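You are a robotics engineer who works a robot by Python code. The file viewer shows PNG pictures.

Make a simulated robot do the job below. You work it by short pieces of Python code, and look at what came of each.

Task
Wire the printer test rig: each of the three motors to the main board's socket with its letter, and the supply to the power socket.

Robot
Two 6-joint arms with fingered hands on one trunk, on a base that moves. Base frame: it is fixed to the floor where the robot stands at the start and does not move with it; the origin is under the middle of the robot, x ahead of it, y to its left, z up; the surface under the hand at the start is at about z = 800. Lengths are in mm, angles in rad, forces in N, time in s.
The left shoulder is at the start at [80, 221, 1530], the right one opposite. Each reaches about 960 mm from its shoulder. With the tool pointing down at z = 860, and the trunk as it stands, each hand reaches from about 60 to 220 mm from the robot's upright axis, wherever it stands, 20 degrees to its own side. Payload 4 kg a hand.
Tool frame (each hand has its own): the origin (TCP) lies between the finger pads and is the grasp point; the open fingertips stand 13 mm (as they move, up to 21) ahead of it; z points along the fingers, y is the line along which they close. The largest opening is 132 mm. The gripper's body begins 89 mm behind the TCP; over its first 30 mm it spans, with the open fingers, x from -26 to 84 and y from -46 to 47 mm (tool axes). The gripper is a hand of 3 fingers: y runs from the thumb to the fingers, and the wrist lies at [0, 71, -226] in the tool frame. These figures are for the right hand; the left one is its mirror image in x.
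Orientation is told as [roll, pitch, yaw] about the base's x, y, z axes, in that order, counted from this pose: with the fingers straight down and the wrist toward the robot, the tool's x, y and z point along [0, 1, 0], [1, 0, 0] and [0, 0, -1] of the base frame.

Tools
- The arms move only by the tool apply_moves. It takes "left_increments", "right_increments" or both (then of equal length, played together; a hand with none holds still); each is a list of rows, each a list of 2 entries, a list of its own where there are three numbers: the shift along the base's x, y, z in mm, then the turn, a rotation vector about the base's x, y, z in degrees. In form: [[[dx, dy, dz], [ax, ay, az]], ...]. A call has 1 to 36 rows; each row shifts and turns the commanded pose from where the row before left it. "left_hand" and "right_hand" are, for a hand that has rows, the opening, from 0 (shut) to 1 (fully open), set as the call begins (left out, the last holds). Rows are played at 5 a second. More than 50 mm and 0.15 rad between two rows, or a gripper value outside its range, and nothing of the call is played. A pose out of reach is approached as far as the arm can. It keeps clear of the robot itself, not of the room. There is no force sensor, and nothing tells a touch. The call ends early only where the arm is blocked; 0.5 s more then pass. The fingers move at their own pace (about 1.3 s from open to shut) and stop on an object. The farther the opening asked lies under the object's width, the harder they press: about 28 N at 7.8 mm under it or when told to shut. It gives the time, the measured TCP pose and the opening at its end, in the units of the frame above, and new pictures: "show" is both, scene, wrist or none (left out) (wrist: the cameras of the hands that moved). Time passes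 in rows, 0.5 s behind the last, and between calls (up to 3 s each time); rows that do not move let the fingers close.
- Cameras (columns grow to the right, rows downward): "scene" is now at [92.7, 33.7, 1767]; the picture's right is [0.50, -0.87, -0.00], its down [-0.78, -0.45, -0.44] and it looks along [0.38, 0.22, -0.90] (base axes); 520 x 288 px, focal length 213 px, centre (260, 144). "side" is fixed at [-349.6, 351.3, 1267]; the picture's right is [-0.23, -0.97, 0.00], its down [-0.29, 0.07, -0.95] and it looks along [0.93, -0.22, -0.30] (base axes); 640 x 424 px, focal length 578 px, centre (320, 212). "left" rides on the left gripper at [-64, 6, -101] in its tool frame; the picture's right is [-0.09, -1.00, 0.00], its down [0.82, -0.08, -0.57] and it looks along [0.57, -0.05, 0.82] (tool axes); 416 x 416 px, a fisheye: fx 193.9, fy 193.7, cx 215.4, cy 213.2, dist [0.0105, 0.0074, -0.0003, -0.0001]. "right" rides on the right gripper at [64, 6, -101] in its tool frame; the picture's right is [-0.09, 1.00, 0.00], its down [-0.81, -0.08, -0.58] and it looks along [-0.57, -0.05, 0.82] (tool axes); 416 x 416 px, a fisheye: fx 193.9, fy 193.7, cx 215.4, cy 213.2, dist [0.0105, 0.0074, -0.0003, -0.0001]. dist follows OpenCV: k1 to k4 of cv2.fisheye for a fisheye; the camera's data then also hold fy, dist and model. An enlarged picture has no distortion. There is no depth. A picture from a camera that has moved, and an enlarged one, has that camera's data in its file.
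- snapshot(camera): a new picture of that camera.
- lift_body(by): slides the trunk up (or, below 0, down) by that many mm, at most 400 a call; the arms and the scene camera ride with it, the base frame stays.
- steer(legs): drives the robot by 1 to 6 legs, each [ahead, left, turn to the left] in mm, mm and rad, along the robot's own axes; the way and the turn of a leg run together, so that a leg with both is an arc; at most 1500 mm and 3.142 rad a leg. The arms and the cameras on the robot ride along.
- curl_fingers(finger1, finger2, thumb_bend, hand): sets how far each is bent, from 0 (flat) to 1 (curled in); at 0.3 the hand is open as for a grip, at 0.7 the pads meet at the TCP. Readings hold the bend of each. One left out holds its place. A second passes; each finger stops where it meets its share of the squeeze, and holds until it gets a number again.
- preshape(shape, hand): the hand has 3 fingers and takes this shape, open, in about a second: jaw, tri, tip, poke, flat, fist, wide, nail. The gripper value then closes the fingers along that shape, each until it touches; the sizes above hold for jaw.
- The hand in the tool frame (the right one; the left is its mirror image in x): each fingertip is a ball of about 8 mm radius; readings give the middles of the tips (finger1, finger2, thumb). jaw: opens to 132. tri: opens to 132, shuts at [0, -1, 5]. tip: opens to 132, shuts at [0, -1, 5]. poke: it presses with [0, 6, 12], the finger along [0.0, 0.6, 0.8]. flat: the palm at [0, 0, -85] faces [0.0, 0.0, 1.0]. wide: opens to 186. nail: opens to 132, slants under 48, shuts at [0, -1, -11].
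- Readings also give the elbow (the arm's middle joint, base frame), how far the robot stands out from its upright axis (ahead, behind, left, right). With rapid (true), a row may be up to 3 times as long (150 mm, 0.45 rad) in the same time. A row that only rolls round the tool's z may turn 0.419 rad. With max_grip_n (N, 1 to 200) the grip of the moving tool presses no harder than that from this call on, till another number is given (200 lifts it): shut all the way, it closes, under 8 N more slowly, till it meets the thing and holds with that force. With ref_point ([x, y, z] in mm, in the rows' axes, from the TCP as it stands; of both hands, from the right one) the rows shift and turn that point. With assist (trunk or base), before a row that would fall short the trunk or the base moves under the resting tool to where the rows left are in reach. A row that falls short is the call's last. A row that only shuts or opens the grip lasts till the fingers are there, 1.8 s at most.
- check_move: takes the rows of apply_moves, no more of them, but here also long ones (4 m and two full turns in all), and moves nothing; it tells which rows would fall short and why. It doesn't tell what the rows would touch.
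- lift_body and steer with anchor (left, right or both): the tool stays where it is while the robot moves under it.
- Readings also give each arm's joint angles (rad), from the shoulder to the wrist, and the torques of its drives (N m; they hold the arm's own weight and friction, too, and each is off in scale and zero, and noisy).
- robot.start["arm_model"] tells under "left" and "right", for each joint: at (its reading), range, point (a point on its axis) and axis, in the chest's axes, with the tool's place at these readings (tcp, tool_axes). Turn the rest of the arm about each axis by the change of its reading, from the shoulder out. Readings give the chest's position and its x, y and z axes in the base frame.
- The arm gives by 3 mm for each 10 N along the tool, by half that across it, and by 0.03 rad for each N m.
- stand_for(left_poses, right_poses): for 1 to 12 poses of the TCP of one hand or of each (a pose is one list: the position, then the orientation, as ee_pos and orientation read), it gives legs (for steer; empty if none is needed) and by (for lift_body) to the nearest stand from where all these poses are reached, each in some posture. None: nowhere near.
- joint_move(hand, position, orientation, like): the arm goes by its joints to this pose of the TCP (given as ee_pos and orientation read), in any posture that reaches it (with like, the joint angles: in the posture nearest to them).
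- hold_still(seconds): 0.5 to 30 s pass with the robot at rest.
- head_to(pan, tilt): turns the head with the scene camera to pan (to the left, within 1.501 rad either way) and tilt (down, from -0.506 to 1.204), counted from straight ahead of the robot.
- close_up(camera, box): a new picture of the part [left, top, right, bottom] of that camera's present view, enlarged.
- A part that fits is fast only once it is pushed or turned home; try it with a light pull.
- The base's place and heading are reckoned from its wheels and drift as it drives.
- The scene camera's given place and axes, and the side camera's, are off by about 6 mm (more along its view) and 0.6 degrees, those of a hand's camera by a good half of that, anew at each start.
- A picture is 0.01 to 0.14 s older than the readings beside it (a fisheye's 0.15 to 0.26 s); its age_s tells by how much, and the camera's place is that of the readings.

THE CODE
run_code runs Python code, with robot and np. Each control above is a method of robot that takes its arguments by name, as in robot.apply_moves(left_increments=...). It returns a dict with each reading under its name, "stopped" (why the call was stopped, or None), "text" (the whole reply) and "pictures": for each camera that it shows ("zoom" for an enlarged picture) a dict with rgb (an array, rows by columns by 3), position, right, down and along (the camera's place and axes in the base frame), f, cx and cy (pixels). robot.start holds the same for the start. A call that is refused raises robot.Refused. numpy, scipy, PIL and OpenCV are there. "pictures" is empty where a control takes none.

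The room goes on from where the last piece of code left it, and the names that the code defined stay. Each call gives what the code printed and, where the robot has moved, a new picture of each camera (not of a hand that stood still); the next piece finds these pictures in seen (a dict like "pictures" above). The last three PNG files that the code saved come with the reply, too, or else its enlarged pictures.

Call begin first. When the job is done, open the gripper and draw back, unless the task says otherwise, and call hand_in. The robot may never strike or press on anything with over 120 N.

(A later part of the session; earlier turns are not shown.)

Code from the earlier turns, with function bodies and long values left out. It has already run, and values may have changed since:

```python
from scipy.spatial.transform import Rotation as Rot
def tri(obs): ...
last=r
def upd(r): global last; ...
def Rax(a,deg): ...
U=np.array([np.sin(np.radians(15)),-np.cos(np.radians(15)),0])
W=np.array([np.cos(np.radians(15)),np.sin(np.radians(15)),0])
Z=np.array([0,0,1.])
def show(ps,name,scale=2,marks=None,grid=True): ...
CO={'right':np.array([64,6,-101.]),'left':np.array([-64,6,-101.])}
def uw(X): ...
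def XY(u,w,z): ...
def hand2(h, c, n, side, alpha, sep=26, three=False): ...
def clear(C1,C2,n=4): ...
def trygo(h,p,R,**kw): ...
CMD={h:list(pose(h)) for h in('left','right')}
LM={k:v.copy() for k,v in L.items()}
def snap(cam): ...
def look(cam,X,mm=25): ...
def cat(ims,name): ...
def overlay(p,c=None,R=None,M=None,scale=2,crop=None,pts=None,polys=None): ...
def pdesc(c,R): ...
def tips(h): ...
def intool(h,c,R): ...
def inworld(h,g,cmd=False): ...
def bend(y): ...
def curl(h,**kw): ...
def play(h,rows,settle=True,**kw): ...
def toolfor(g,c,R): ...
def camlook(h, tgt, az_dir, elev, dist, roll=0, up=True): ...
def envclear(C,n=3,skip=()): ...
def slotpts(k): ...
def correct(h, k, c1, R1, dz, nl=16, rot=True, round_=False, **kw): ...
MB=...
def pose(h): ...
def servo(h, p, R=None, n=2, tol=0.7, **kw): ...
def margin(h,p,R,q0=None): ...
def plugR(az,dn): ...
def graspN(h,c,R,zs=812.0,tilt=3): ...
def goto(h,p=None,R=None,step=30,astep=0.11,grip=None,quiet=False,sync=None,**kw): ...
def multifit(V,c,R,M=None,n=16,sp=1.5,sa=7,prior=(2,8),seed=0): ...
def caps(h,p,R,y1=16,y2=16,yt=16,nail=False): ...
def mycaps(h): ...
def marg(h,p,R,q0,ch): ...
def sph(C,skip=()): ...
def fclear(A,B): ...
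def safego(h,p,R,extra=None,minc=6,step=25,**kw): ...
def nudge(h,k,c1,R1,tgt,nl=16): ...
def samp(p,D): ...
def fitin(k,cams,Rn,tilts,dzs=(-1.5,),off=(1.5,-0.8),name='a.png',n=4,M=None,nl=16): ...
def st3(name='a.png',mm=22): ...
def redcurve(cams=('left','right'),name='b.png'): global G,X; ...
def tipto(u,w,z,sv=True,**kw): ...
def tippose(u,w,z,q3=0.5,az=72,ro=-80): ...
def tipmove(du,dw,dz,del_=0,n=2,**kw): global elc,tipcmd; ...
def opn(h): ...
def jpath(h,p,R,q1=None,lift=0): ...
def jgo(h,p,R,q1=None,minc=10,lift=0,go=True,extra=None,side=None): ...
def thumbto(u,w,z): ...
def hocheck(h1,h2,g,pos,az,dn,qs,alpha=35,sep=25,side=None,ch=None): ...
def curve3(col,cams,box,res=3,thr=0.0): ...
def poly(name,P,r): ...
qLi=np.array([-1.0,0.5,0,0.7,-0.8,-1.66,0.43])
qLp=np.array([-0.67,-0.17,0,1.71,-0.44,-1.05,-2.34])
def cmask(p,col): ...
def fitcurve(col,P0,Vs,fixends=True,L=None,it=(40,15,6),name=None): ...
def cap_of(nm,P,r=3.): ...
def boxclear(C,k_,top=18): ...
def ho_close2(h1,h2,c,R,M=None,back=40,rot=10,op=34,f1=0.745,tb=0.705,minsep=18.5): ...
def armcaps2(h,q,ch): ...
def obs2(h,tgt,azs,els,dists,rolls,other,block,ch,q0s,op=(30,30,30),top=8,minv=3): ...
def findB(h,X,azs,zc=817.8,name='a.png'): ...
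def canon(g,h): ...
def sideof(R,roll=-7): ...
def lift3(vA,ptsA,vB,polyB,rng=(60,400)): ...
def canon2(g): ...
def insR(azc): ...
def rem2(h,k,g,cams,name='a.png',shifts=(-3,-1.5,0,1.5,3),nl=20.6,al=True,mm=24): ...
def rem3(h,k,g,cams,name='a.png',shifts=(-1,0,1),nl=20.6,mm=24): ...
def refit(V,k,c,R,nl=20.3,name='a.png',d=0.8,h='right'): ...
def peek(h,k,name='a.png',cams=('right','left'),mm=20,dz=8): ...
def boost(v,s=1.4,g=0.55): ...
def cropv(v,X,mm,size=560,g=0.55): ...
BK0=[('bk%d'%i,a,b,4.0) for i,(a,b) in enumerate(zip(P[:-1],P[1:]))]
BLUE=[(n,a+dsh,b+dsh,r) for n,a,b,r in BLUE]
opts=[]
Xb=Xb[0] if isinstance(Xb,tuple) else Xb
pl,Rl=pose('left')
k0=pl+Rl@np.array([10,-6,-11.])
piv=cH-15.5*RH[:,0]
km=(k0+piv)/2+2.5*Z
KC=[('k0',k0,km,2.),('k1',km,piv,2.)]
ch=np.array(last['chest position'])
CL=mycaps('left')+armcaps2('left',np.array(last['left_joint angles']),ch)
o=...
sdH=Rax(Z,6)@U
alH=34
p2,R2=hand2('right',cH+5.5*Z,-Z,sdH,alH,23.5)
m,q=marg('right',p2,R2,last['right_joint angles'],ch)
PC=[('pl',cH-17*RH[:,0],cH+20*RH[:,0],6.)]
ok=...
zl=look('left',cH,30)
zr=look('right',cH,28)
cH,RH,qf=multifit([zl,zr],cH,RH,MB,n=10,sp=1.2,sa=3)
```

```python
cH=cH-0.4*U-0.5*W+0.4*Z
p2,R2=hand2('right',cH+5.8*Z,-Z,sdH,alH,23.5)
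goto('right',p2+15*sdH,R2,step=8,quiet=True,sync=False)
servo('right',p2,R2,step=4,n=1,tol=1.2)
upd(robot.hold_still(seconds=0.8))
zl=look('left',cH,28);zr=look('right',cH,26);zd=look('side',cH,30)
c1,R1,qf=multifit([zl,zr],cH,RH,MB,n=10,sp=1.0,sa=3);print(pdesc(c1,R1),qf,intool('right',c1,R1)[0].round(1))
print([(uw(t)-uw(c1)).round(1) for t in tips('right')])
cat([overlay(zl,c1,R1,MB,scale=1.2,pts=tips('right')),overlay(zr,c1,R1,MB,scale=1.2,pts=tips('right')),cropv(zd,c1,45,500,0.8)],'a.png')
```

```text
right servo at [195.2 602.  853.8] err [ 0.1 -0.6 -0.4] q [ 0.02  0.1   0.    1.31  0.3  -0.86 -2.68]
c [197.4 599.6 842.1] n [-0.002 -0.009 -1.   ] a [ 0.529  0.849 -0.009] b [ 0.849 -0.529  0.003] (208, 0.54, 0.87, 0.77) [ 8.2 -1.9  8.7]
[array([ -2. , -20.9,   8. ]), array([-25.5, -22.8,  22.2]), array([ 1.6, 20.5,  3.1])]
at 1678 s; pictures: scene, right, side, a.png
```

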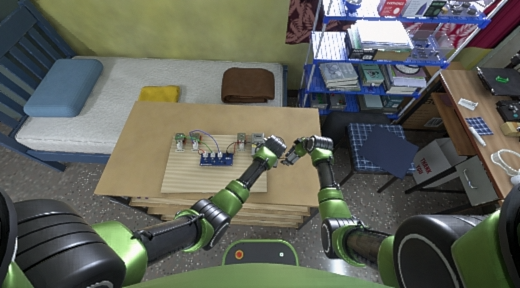

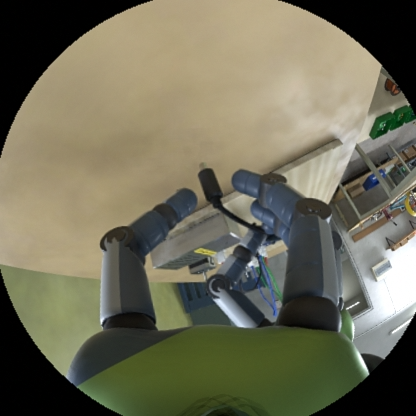

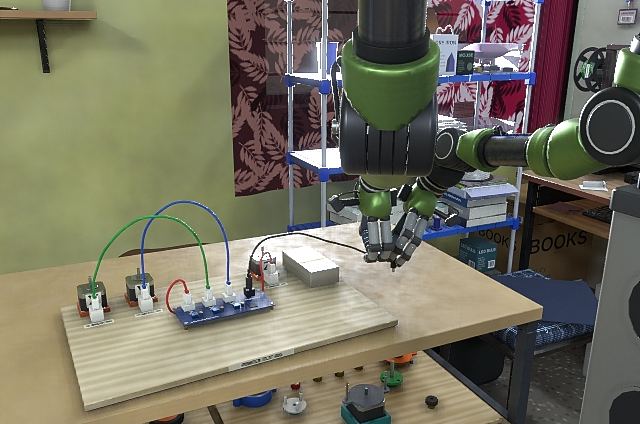

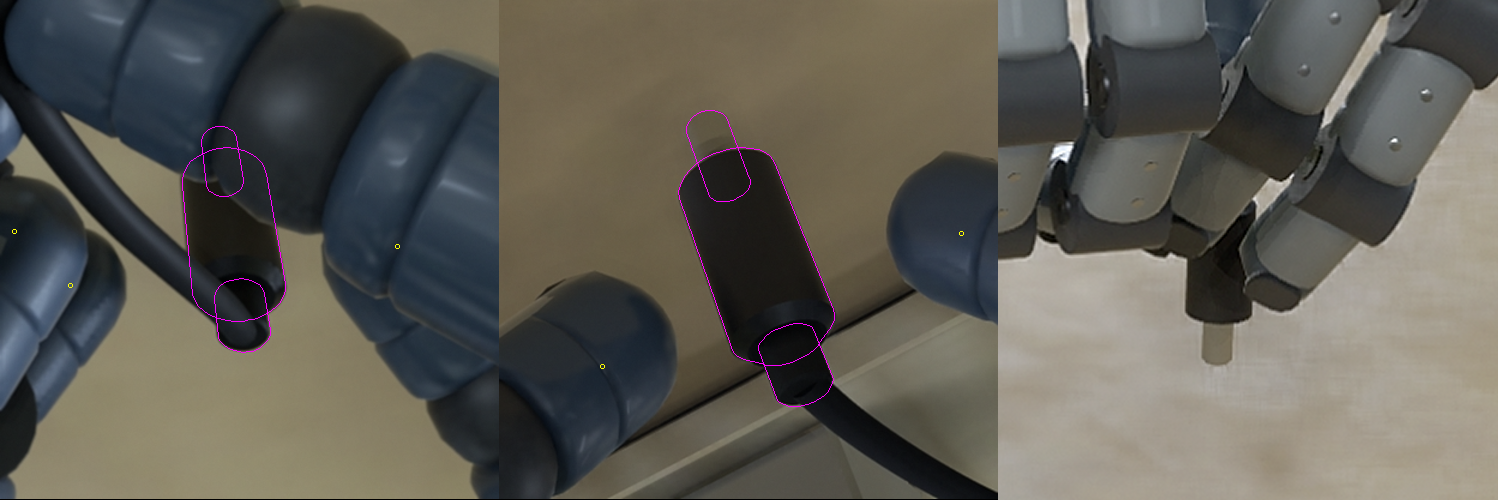

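```python
curl('right',finger1=0.665,thumb_bend=0.665)
curl('right',finger1=0.745,thumb_bend=0.705)
upd(robot.hold_still(seconds=0.7))
t=np.array(last['right_fingertips']);print('sep',np.linalg.norm(t[0]-t[2]).round(1))
zl=look('left',c1,28);zr=look('right',c1,26);zd=look('side',c1,30)
c1,R1,qf=multifit([zl,zr],c1,R1,MB,n=12,sp=1.2,sa=5);print(pdesc(c1,R1),qf,intool('right',c1,R1)[0].round(1))
print([(R1.T@(t-c1)).round(1) for t in tips('right')])
gS=canon2(intool('right',c1,R1));print(gS[1][:,0].round(2))
cat([overlay(zl,c1,R1,MB,scale=1.2,pts=tips('right')),overlay(zr,c1,R1,MB,scale=1.2,pts=tips('right')),cropv(zd,c1,45,500,0.8)],'a.png')
```

```text
right tips [[11.9, 14.9, 5.0], [-12.0, 33.4, 5.7], [0.1, -16.3, 4.1]] [0.66, 0.55, 0.65]
right tips [[12.5, 9.3, 4.4], [-12.0, 33.4, 5.7], [-0.1, -9.0, 5.4]] [0.69, 0.55, 0.7]
sep 23.0
c [195.  596.3 842.6] n [-0.186  0.153 -0.971] a [ 0.699  0.715 -0.021] b [ 0.691 -0.682 -0.24 ] (100, 0.78, 0.65, 0.6) [7.6 2.1 9.9]
[array([-7.4, -5.9,  8.3]), array([-19.8, -30.5,  -7.9]), array([-4.9,  9.2, -8.8])]
[ 0.26 -0.35  0.9 ]
at 1681 s; pictures: scene, right, side, a.png
```

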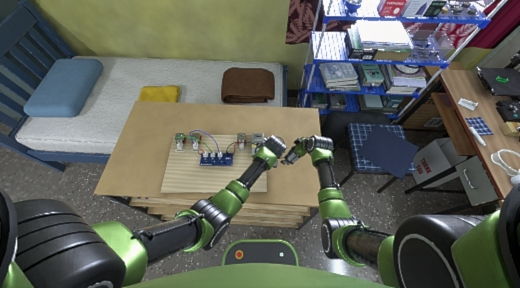

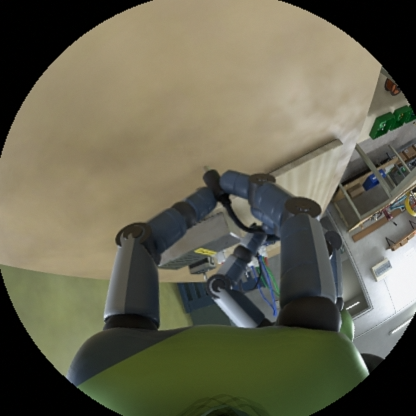

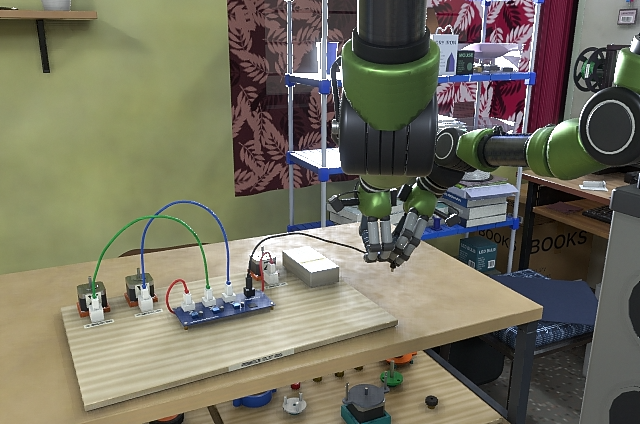

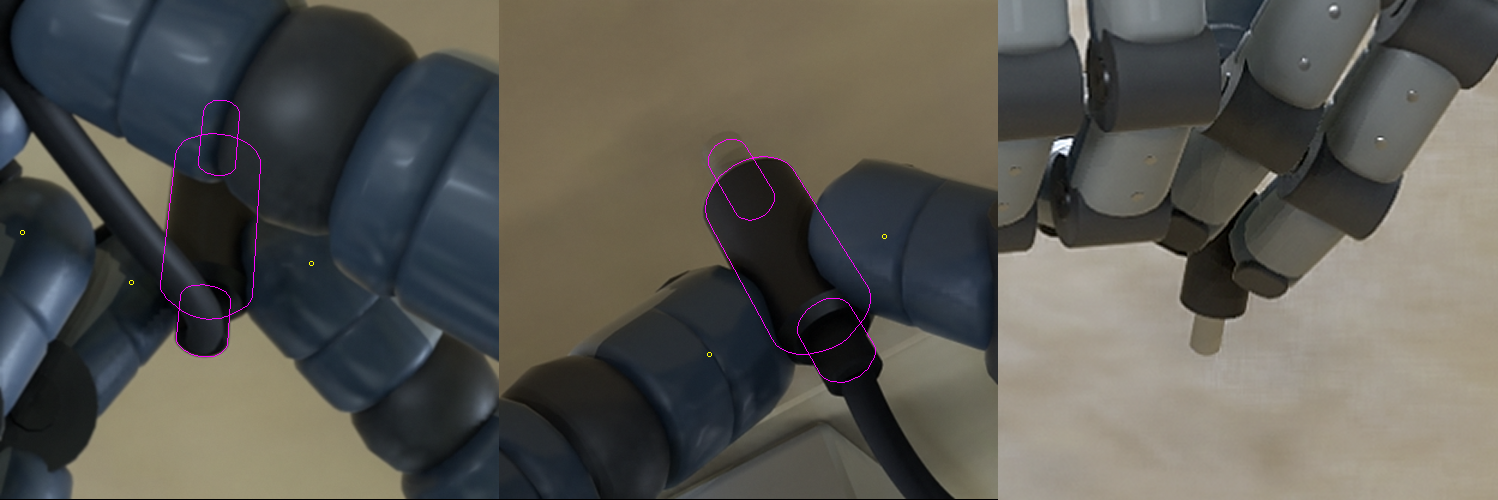

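```python
play('left',[[[0,0,0],[0,0,0]]]*3,left_hand=20/132,max_grip_n=200)
print(clear(mycaps('left'),mycaps('right'),2),last['left_fingertips'])
v1=snap('left')
pl,Rl=CMD['left']
goto('left',pl+30*Z-14*U,step=8,quiet=True,sync=False)
v2=snap('left')
zd=look('side',XY(60,620,870),190)
c,R=inworld('right',gS)
zl=look('left',c,28);zr=look('right',c,26)
res=[multifit([zl,zr],c+s*U,Rax(W,a)@R,MB,n=10,sp=1.0,sa=3) for s,a in((0,0),(1.5,-7),(1.5,7),(0.7,-4))]
for r in res: print(pdesc(r[0],r[1]),r[2])
c1,R1,qf=max(res,key=lambda r:r[2][-1])
cat([overlay(zl,c1,R1,MB,scale=1.2,pts=tips('right')),overlay(zr,c1,R1,MB,scale=1.2,pts=tips('right'))],'a.png')
show([v1,v2,zd],'b.png',1.1)
```

```text
[(16.6, 'f22', 'f22'), (20.2, 'f22', 'f21')] [[-12.1, 17.5, -11.5], [11.7, 17.9, -10.7], [-0.4, -18.3, -12.3]]
c [194.9 596.3 843.4] n [-0.046  0.154 -0.987] a [0.499 0.859 0.111] b [ 0.865 -0.487 -0.117] (119, 0.8, 0.64, 0.61)
c [194.8 596.2 843.4] n [-0.044  0.156 -0.987] a [0.419 0.9   0.124] b [ 0.907 -0.408 -0.105] (121, 0.73, 0.67, 0.62)
c [194.8 596.2 843.4] n [-0.044  0.156 -0.987] a [0.576 0.811 0.102] b [ 0.816 -0.564 -0.126] (123, 0.97, 0.63, 0.62)
c [194.9 596.2 843.4] n [-0.044  0.155 -0.987] a [0.474 0.873 0.116] b [ 0.879 -0.463 -0.112] (127, 0.88, 0.69, 0.61)
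at 1685 s; pictures: scene, left, side, a.png, b.png
```

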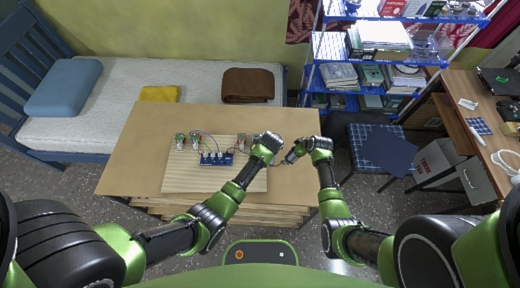

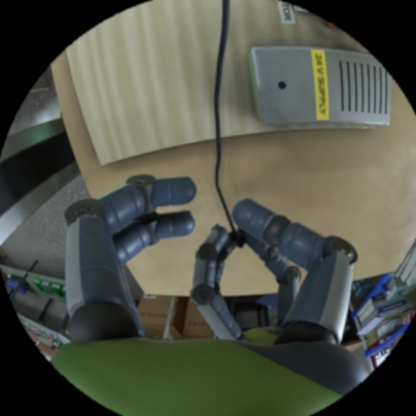

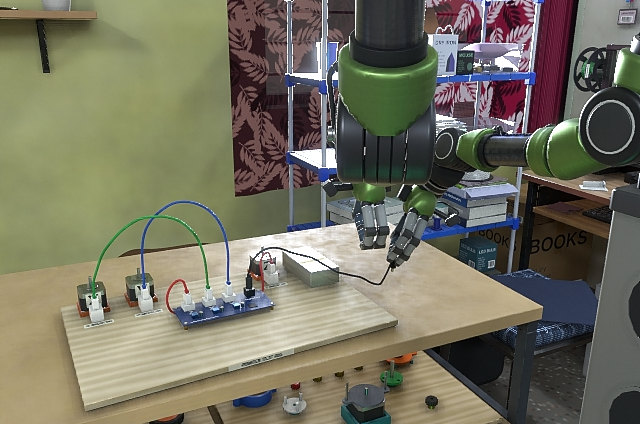

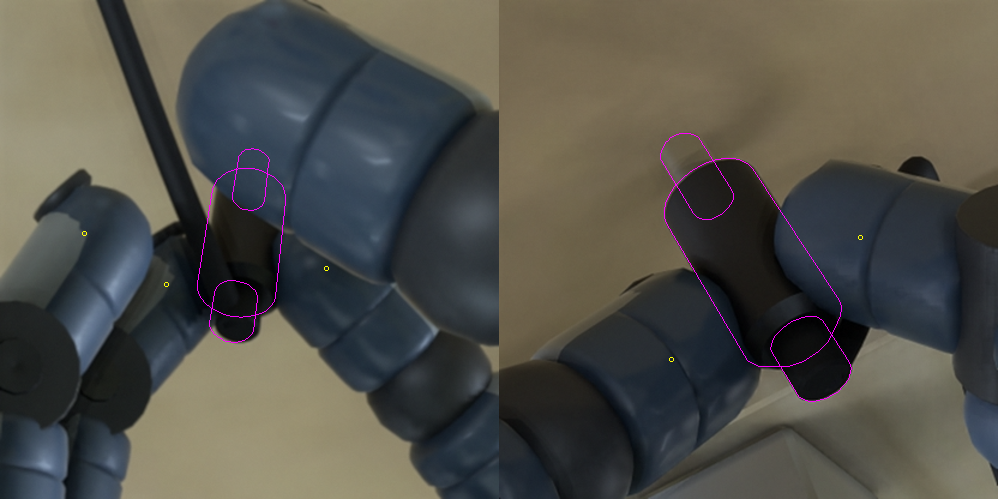

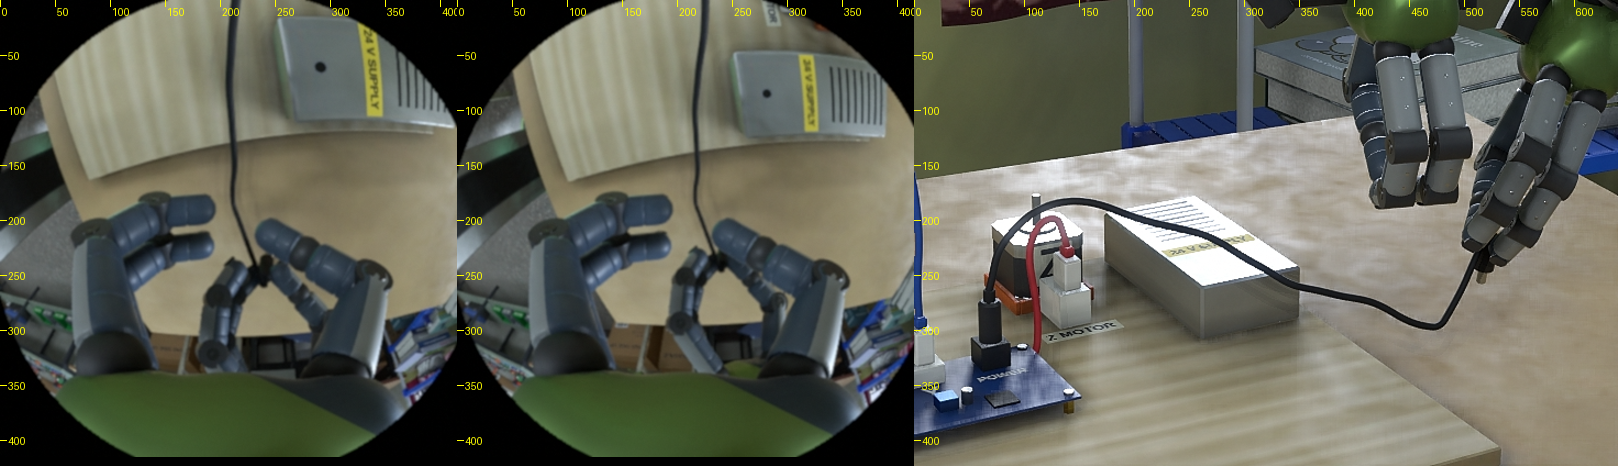

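```python
gS=canon2(intool('right',c1,R1));print(gS[0].round(1),gS[1][:,0].round(2))
pl,Rl=CMD['left']
print(safego('left',pl+25*Z-30*U-40*W,Rl,extra=BLUE+BK0))
ch=np.array(last['chest position'])
for azc in (-75,-60,-45,-30,-15):
    p,Rt=toolfor(gS,LM['sup']+11.1*Z,insR(azc));m,q=marg('right',p,Rt,last['right_joint angles'],ch)
    C=caps('right',p,Rt,14,33,14);cam=p+Rt@CO['right'];d=uw(cam)-uw(LM['sup'])
    print(azc,m,q.round(1),envclear(C,2),clear(C,BLUE,1),'cam az',np.degrees(np.arctan2(d[1],d[0])).round(),'el',np.degrees(np.arctan2(d[2],np.hypot(d[0],d[1]))).round(),'turn',np.degrees(np.linalg.norm(Rot.from_matrix(Rt@CMD['right'][1].T).as_rotvec())).round())
pS_,RS_=toolfor(gS,LM['sup']+11.1*Z,insR(-40))
OT=caps('right',pS_,RS_,14,33,14)+caps('right',pS_+15*Z,RS_,14,33,14)+armcaps2('right',marg('right',pS_,RS_,last['right_joint angles'],ch)[1],ch)
BLOCK=caps('right',pS_,RS_,10,33,10)
out=obs2('left',LM['sup']+2*Z,(-140,-125,-110),(10,15),(190,220),(-30,0,30),OT,BLOCK,ch,[last['left_joint angles'],qLp,qLi],op=(20,20,21),minv=1,top=10)
```

```text
[7.3 2.4 9.2] [ 0.37 -0.41  0.83]
  clear 67.3 [47.9, 59.8]
True
-75 0.92 [-0.4  0.3  0.   1.2 -0.3 -1.1 -1.3] [(3.5, 't2', 'supply'), (9.5, 'f12', 'supply')] [(57.0, 'f22', 'plugmZ')] cam az -49.0 el 40.0 turn 43.0
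-60 1.01 [-0.3  0.3  0.   1.1 -0.2 -1.  -1.6] [(3.5, 't2', 'supply'), (9.5, 'f12', 'supply')] [(60.9, 'f22', 'plugmZ')] cam az -34.0 el 40.0 turn 29.0
-45 0.99 [-0.3  0.4  0.   1.  -0.1 -0.9 -2. ] [(3.5, 't2', 'supply'), (9.5, 'f12', 'supply')] [(66.5, 'f22', 'plugmZ')] cam az -19.0 el 40.0 turn 15.0
-30 0.66 [-0.3  0.4  0.   0.9  0.1 -0.9 -2.3] [(3.5, 't2', 'supply'), (9.5, 'f12', 'supply')] [(71.4, 't2', 'plugmZ')] cam az -4.0 el 40.0 turn 10.0
-15 0.31 [-0.3  0.5  0.   0.7  0.3 -0.9 -2.7] [(3.5, 't2', 'supply'), (9.5, 'f12', 'supply')] [(66.8, 't2', 'plugmZ')] cam az 11.0 el 40.0 turn 20.0
((-140, 10, 190, -30), 1.0, 9, 19, 23, 20, 121) [  8. 597. 855.] [-0.1  0.   0.   1.3  0.3 -0.7 -2. ]
((-140, 10, 190, 0), 1.05, 9, 23, 30, 31, 119) [  6. 599. 854.] [-0.2 -0.1  0.   1.4 -0.4 -0.3 -1.7]
((-140, 10, 190, 30), 0.79, 9, 15, 28, 48, 126) [  5. 601. 855.] [-0.4 -0.1  0.   1.3 -2.1 -0.4 -0.3]
((-140, 15, 190, -30), 1.1, 8, 24, 21, 23, 117) [  9. 598. 861.] [-0.1  0.   0.   1.3  0.2 -0.8 -1.9]
((-140, 15, 190, 0), 1.06, 8, 26, 27, 34, 114) [  7. 599. 860.] [-0.2 -0.1  0.   1.4 -0.4 -0.5 -1.7]
((-140, 15, 190, 30), 1.0, 8, 22, 24, 49, 121) [  6. 601. 861.] [-0.4 -0.1  0.   1.4 -1.7 -0.4 -0.7]
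((-125, 10, 190, -30), 1.06, 8, 21, 26, 46, 121) [ 22. 585. 855.] [-0.2 -0.1  0.   1.4 -0.1 -0.7 -1.4]
((-125, 10, 190, 0), 1.02, 8, 23, 32, 54, 120) [ 20. 586. 854.] [-0.4 -0.1  0.   1.4 -0.9 -0.6 -0.9]
((-125, 10, 190, 30), 1.04, 8, 15, 28, 66, 126) [ 18. 588. 855.] [-0.6 -0.1  0.   1.3 -1.7 -0.8 -0.5]
((-140, 10, 220, -30), 0.93, 9, 18, 48, 40, 150) [-15. 578. 860.] [-0.  -0.   0.   1.4  0.3 -0.8 -2.1]
at 1687 s; pictures: scene, left, side
```

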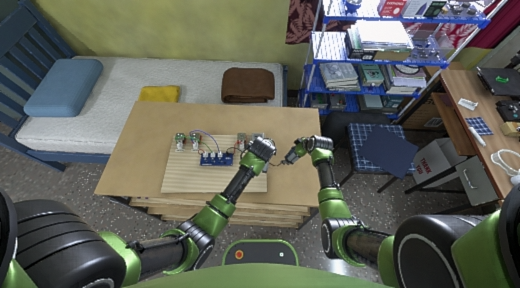

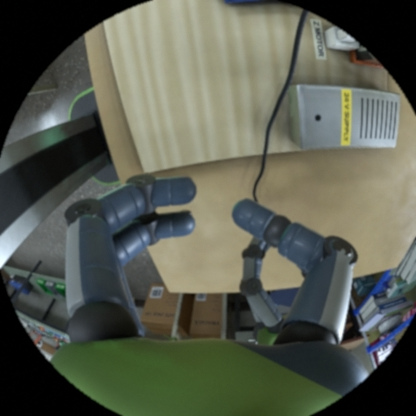

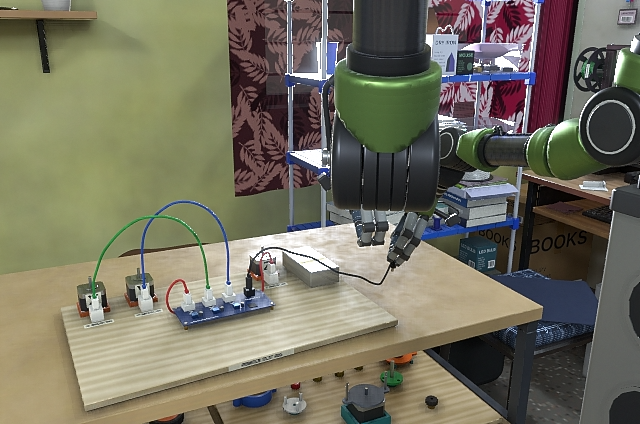

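```python
pO,RO=camlook('left',LM['sup']+2*Z,Rax(Z,-130)@U,18,330,0);print(uw(pO))
pl,Rl=CMD['left']
ok=safego('left',XY(20,500,935),Rl,extra=BLUE+BK0)
upd(robot.preshape(shape='jaw',hand='left'));curl('left',finger1=bend(20),finger2=bend(20),thumb_bend=bend(20))
print(jgo('left',pO+15*Z,RO,q1=out[7][10],extra=BLUE+BK0))
pS_,RS_=toolfor(gS,LM['sup']+11.1*Z,insR(-42))
ims=[]
for off in [(120,-30,40),(80,-15,55),(40,0,55)]:
    if not safego('right',pS_+off[0]*U+off[1]*W+off[2]*Z,RS_,step=12): break
    ims.append(look('side',XY(40,620,860),170))
show(ims,'a.png',0.85);show(look('scene',XY(30,620,850),190),'b.png',2)
```

```text
[-69.469 489.438 907.159]
  clear 94.4 [86.5, 87.2]
left tips [[-11.3, 22.8, 5.9], [12.2, 23.1, 5.4], [0.0, -23.0, 3.0]] [0.61, 0.61, 0.61]
jgo 24 env/hand/cables/arm [ 84. 155. 102. 196.] margin 0.34 q [-0.17 -0.45  0.    1.94 -0.43 -0.69 -1.66]
left at [-69.3 488.  920.3] [-0.18 -0.46  0.    1.95 -0.45 -0.7  -1.64]
True
  clear 52.8 [99.0, 99.0]
  clear 77.8 [99.0, 99.0]
  clear 62.3 [99.0, 99.0]
at 1703 s; pictures: scene, right, left, side, a.png, b.png
```

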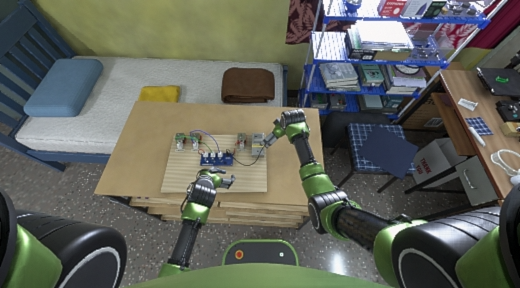

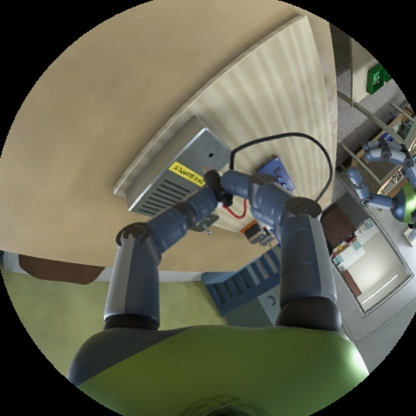

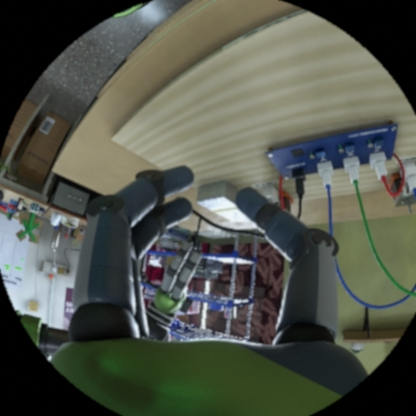

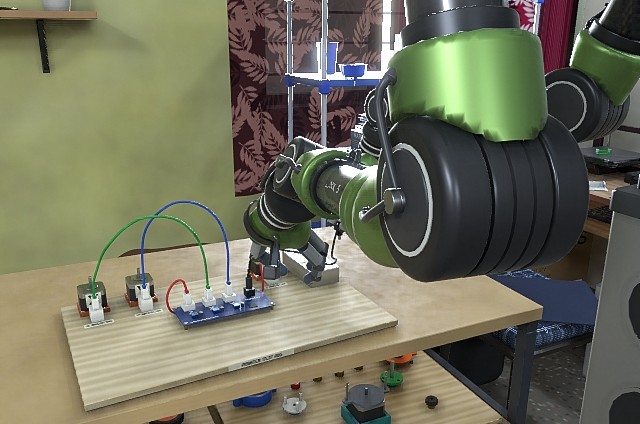

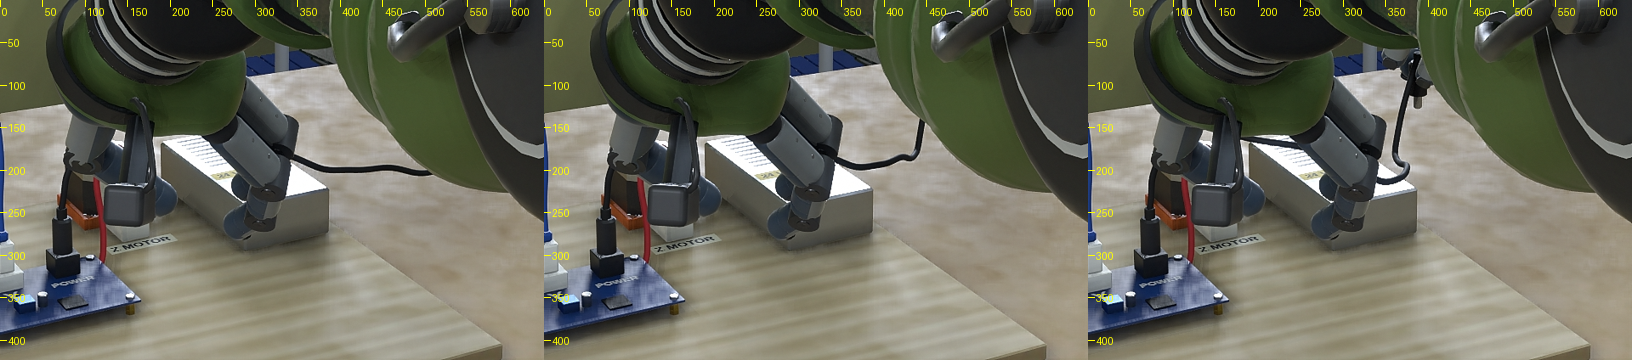

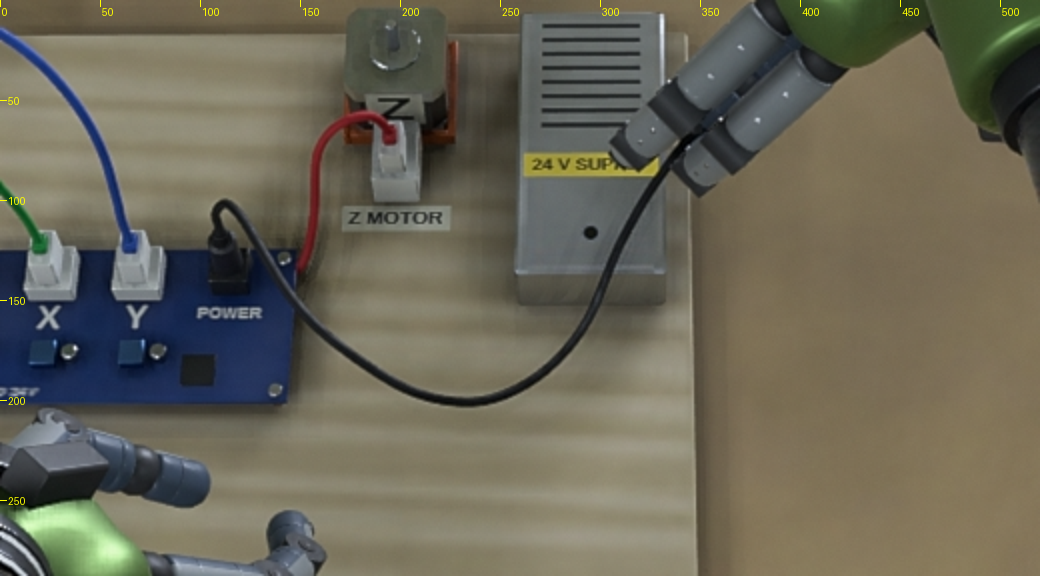

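```python
for off in [(10,4,42),(0,0,22)]:
    if not safego('right',pS_+off[0]*U+off[1]*W+off[2]*Z,RS_,step=8): break
c,R=inworld('right',gS)
zl=look('left',LM['sup']+10*Z-20*W,70);zr=look('right',(c+LM['sup'])/2,45)
show([zl,zr],'a.png',1.5,marks=[LM['sup']]);zs=look('scene',XY(30,620,850),190);show(zs,'b.png',2);vl=snap('left');vr=snap('right')
print(last['right_fingertips'])
```

```text
clear 48.5 [99.0, 86.8]
  clear 28.5 [99.0, 73.4]
[[12.0, 13.7, 4.8], [-12.0, 33.4, 5.7], [0.3, -6.5, 3.5]]
at 1707 s; pictures: scene, right, side, a.png, b.png
```

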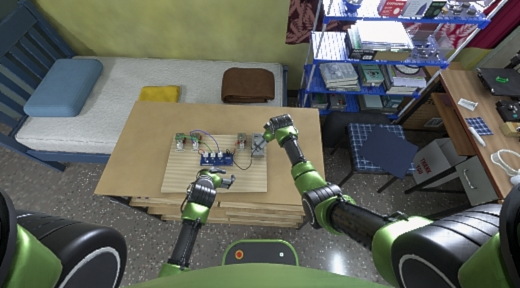

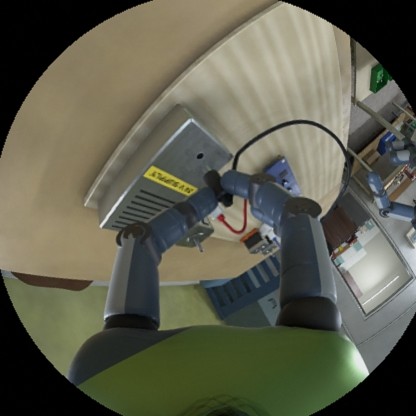

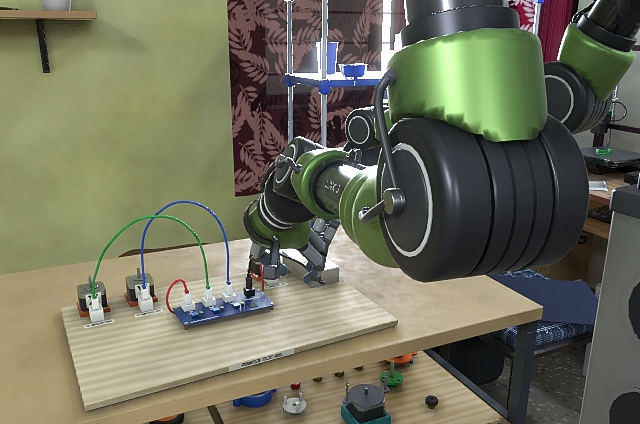

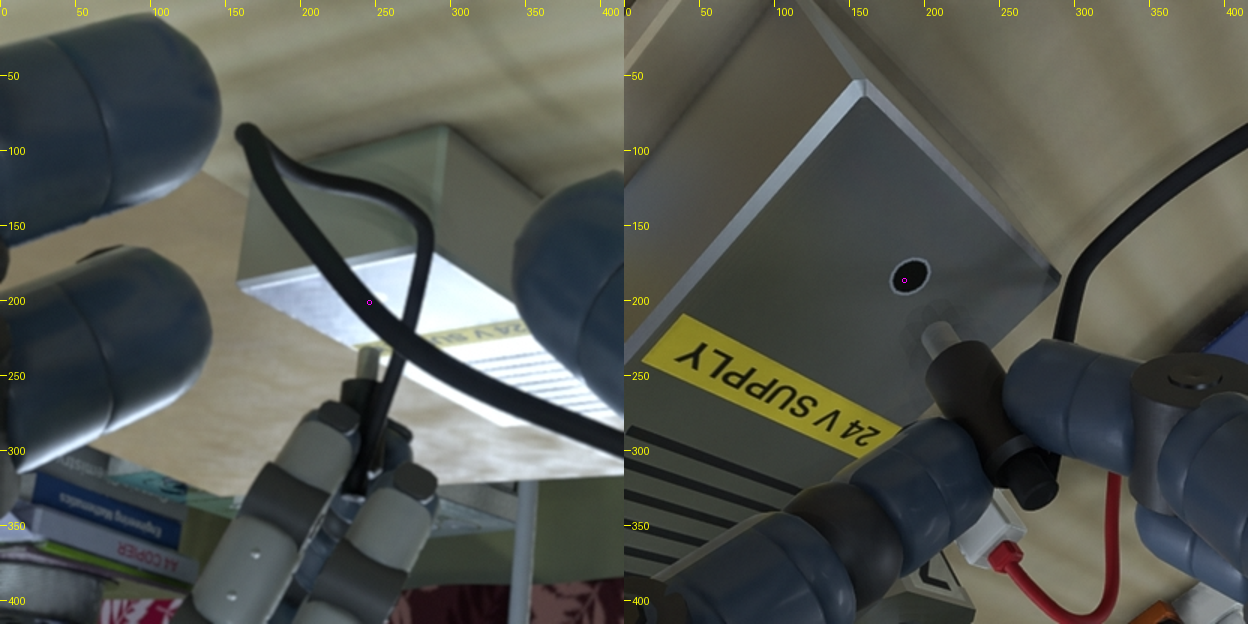

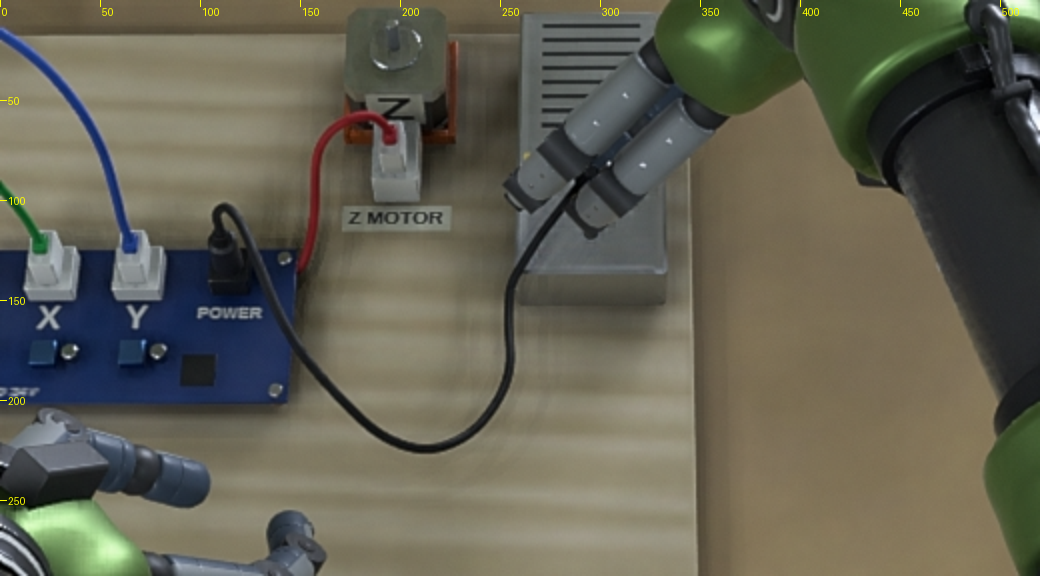

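```python
P=[LM['bP']+28*Z,XY(-88,625,895),XY(-62,585,885),XY(-35,555,860),XY(-5,548,840),XY(22,575,838),XY(28,612,848),XY(58,644,892)]
BK0=[('bk%d'%i,a,b,8.0) for i,(a,b) in enumerate(zip(P[:-1],P[1:]))]
ch=np.array(last['chest position'])
OT=mycaps('right')+armcaps2('right',np.array(last['right_joint angles']),ch)
cands=[]
for az in (-105,-98):
  for ds in (230,250,280):
    for el in (14,20):
      p,R=camlook('left',LM['sup']+4*Z,Rax(Z,az)@U,el,ds,0);m,q=marg('left',p,R,last['left_joint angles'],ch);C=caps('left',p,R,23,23,23)
      print(az,ds,el,m,q[1].round(2),uw(p).round(),clear(C,BK0,1),clear(C,OT,1)[0][0],envclear(C,1)[0][0]);cands.append((az,ds,el,p,R))
```

```text
-105 230 14 0.78 -0.15 [ 32. 539. 871.] [(13.4, 't2', 'bk4')] 66.9 40.1
-105 230 20 0.7 -0.12 [ 33. 542. 882.] [(23.5, 't2', 'bk4')] 61.1 52.1
-105 250 14 0.76 -0.2 [ 27. 521. 876.] [(21.7, 't2', 'bk3')] 84.0 45.0
-105 250 20 0.67 -0.17 [ 28. 524. 889.] [(31.0, 't2', 'bk3')] 77.8 58.9
-105 280 14 0.71 -0.27 [ 20. 492. 883.] [(43.7, 't2', 'bk3')] 111.0 52.2
-105 280 20 0.63 -0.24 [ 21. 497. 899.] [(51.0, 't2', 'bk3')] 94.5 69.2
-98 230 14 0.63 -0.09 [ 45. 537. 871.] [(20.0, 't2', 'bk4')] 66.8 40.1
-98 230 20 0.56 -0.06 [ 46. 540. 882.] [(28.2, 't2', 'bk4')] 50.6 52.1
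-98 250 14 0.59 -0.14 [ 42. 517. 876.] [(31.0, 't2', 'bk3')] 81.1 45.0
-98 250 20 0.52 -0.11 [ 43. 521. 889.] [(39.4, 't2', 'bk3')] 55.8 58.9
-98 280 14 0.53 -0.2 [ 38. 489. 883.] [(52.8, 't2', 'bk3')] 90.1 52.2
-98 280 20 0.47 -0.17 [ 39. 493. 899.] [(60.4, 't2', 'bk3')] 64.1 69.2
at 1707 s; pictures: none, as the robot has not moved
```

```python
p,R=camlook('left',LM['sup']+4*Z,Rax(Z,-102)@U,15,240,0)
p1,_=camlook('left',LM['sup']+4*Z,Rax(Z,-102)@U,18,300,0)
ok=safego('left',p1,R,extra=BLUE+BK0)
if ok: ok=safego('left',p,R,extra=BLUE+BK0,step=12)
c,R=inworld('right',gS)
zl=look('left',(c+LM['sup'])/2,26);zr=look('right',(c+LM['sup'])/2,26)
cat([overlay(zl,c,R,MB,scale=1.45,polys=[slotpts('sup')[0]]),overlay(zr,c,R,MB,scale=1.45,polys=[slotpts('sup')[0]])],'a.png')
```

```text
clear 69.3 [99.0, 60.5]
  clear 44.7 [73.8, 22.0]
at 1711 s; pictures: scene, left, side, a.png
```

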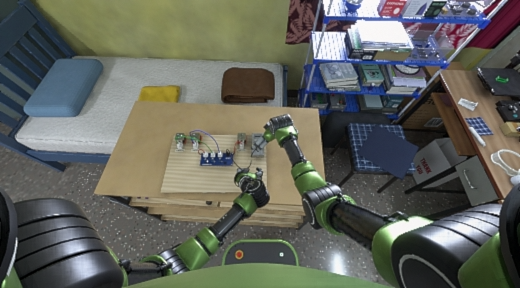

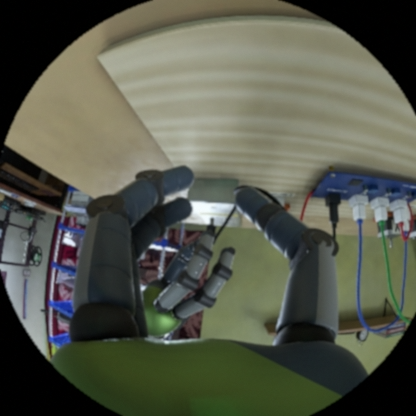

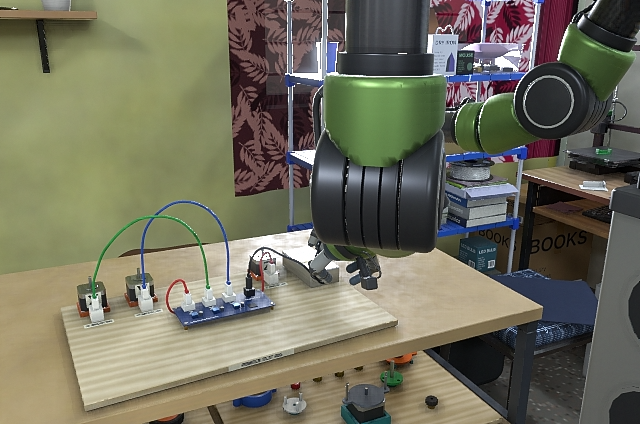

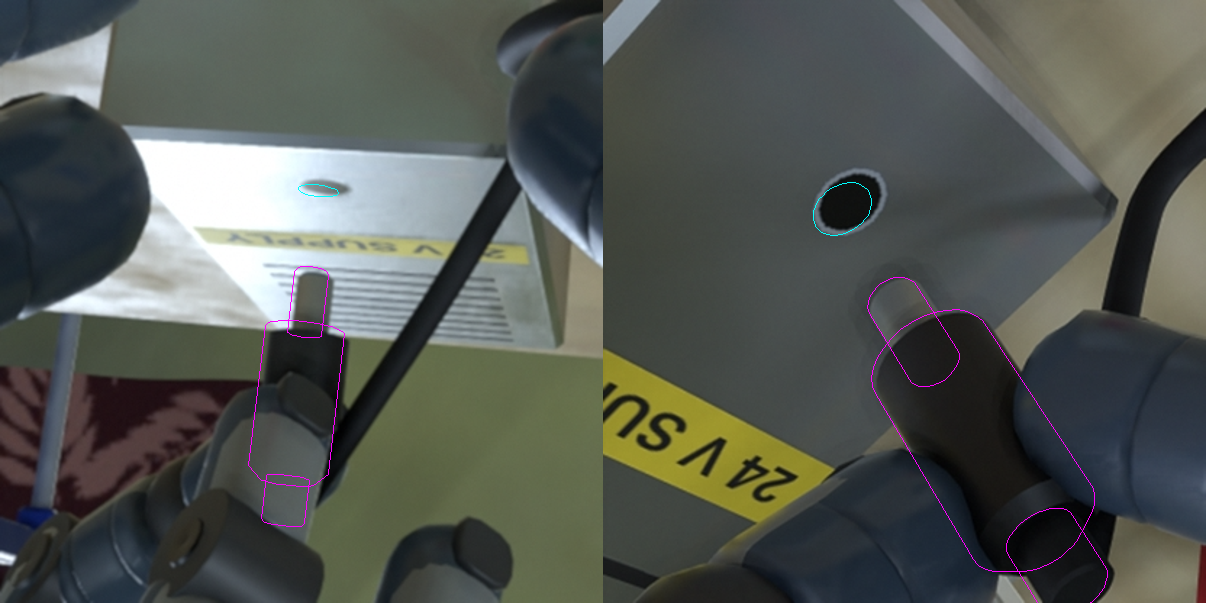

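```python
OFFC={'left':-(6.5/6.9)*zl['right']+(2.5/6.9)*zl['down']}
c1,R1,V=rem3('right','sup',gS,['right','left'],nl=20.3,name='b.png')
gS=intool('right',c1,R1)
correct('right','sup',c1,R1,3.0,nl=20.3,round_=True,step=3,sync=False)
c1,R1,V=rem3('right','sup',gS,['right','left'],nl=20.3)
print(last['right_fingertips'])
```

```text
align right 40 shift [-0. -0.  0.] bias -0.33 med 0.25
   tip du 0.12 dw 1.28 dz 12.75 | tilt u 0.5 w 0.1 yaw -40.3 (132, 0.52, 0.78, 0.68)
   tip du 0.11 dw 1.26 dz 12.74 | tilt u 0.5 w 0.0 yaw -36.6 (131, 0.54, 0.77, 0.68)
   tip du 0.12 dw 1.26 dz 12.73 | tilt u 0.6 w -0.0 yaw -36.5 (131, 0.51, 0.79, 0.68)
sup tip du 0.12 dw 1.28 dz 12.75 | tilt u 0.5 w 0.1 yaw -40.3 (132, 0.52, 0.78, 0.68) in tool [6.7 2.1 8.2]
   align right 32 shift [-0.  0.  0.] bias -0.56 med 0.26
   tip du -0.42 dw 0.26 dz 3.85 | tilt u -0.9 w 0.4 yaw -40.1 (145, 0.54, 0.77, 0.75)
   tip du -0.42 dw 0.28 dz 3.85 | tilt u -0.8 w 0.4 yaw -40.2 (144, 0.53, 0.77, 0.75)
   tip du -0.42 dw 0.27 dz 3.85 | tilt u -0.9 w 0.4 yaw -40.2 (143, 0.53, 0.76, 0.75)
sup tip du -0.42 dw 0.26 dz 3.85 | tilt u -0.9 w 0.4 yaw -40.1 (145, 0.54, 0.77, 0.75) in tool [6.6 1.8 8. ]
[[12.0, 13.7, 4.8], [-12.0, 33.4, 5.7], [0.3, -6.5, 3.5]]
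at 1713 s; pictures: scene, right, side, b.png, a.png
```

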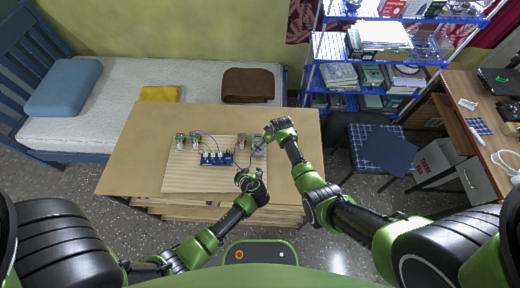

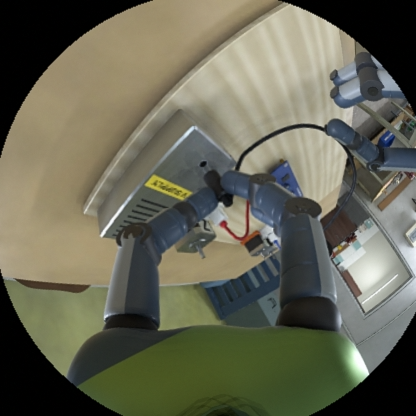

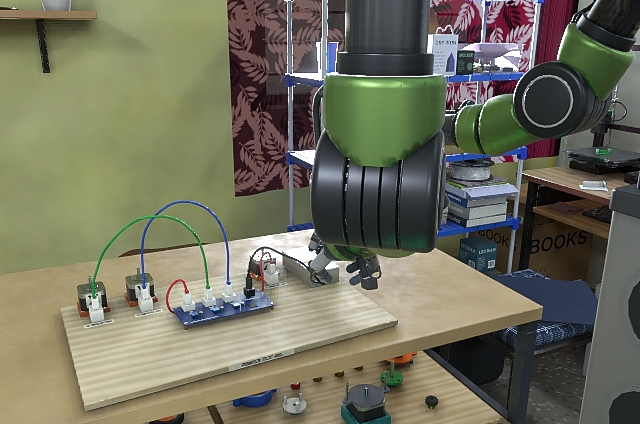

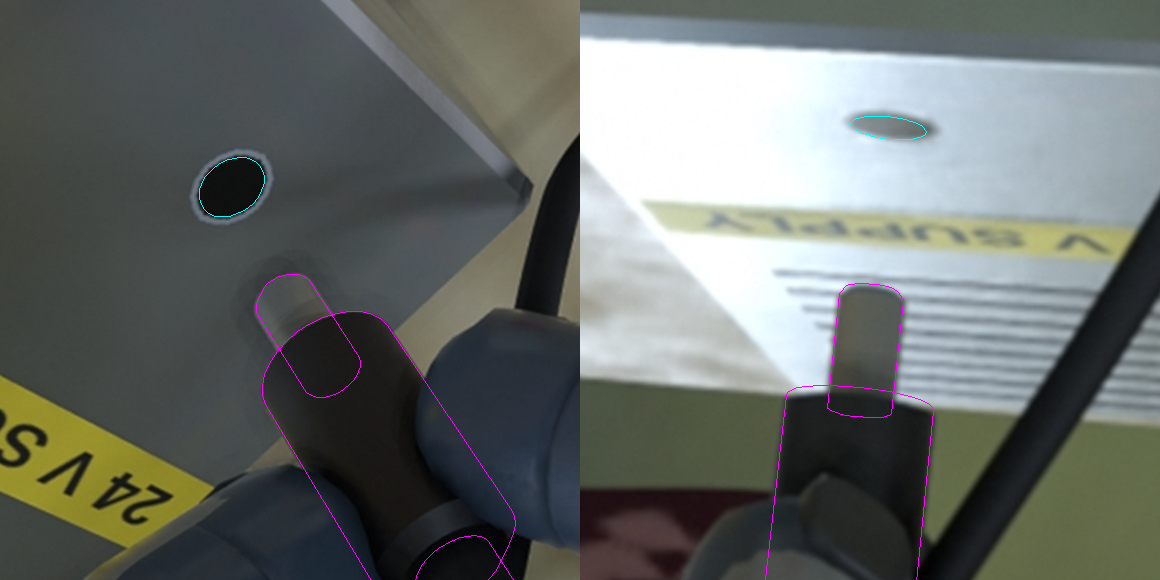

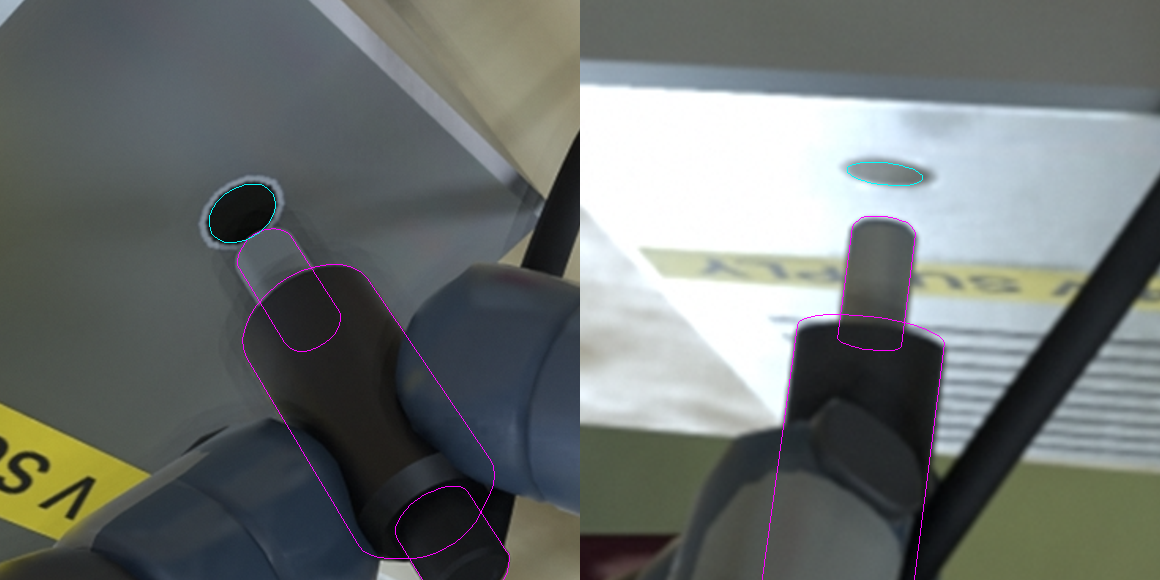

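```python
OFFC['left']=OFFC['left']-(3.5/13)*V[1]['right']
gS=intool('right',c1,R1)
nudge('right','sup',c1,R1,(-0.2,0,1.1),nl=20.3)
c1,R1,V=rem3('right','sup',gS,['right','left'],nl=20.3,shifts=(0,0.7))
```

```text
align right 17 shift [-0.03 -0.    0.03] bias -0.18 med 0.24
   tip du 0.33 dw -0.19 dz 0.41 | tilt u -0.7 w 0.2 yaw -42.4 (142, 0.51, 0.85, 0.76)
   tip du 0.33 dw -0.21 dz 0.41 | tilt u -0.7 w 0.2 yaw -40.6 (140, 0.53, 0.85, 0.76)
sup tip du 0.33 dw -0.19 dz 0.41 | tilt u -0.7 w 0.2 yaw -42.4 (142, 0.51, 0.85, 0.76) in tool [5.9 1.2 8.3]
at 1714 s; pictures: scene, right, side, a.png
```

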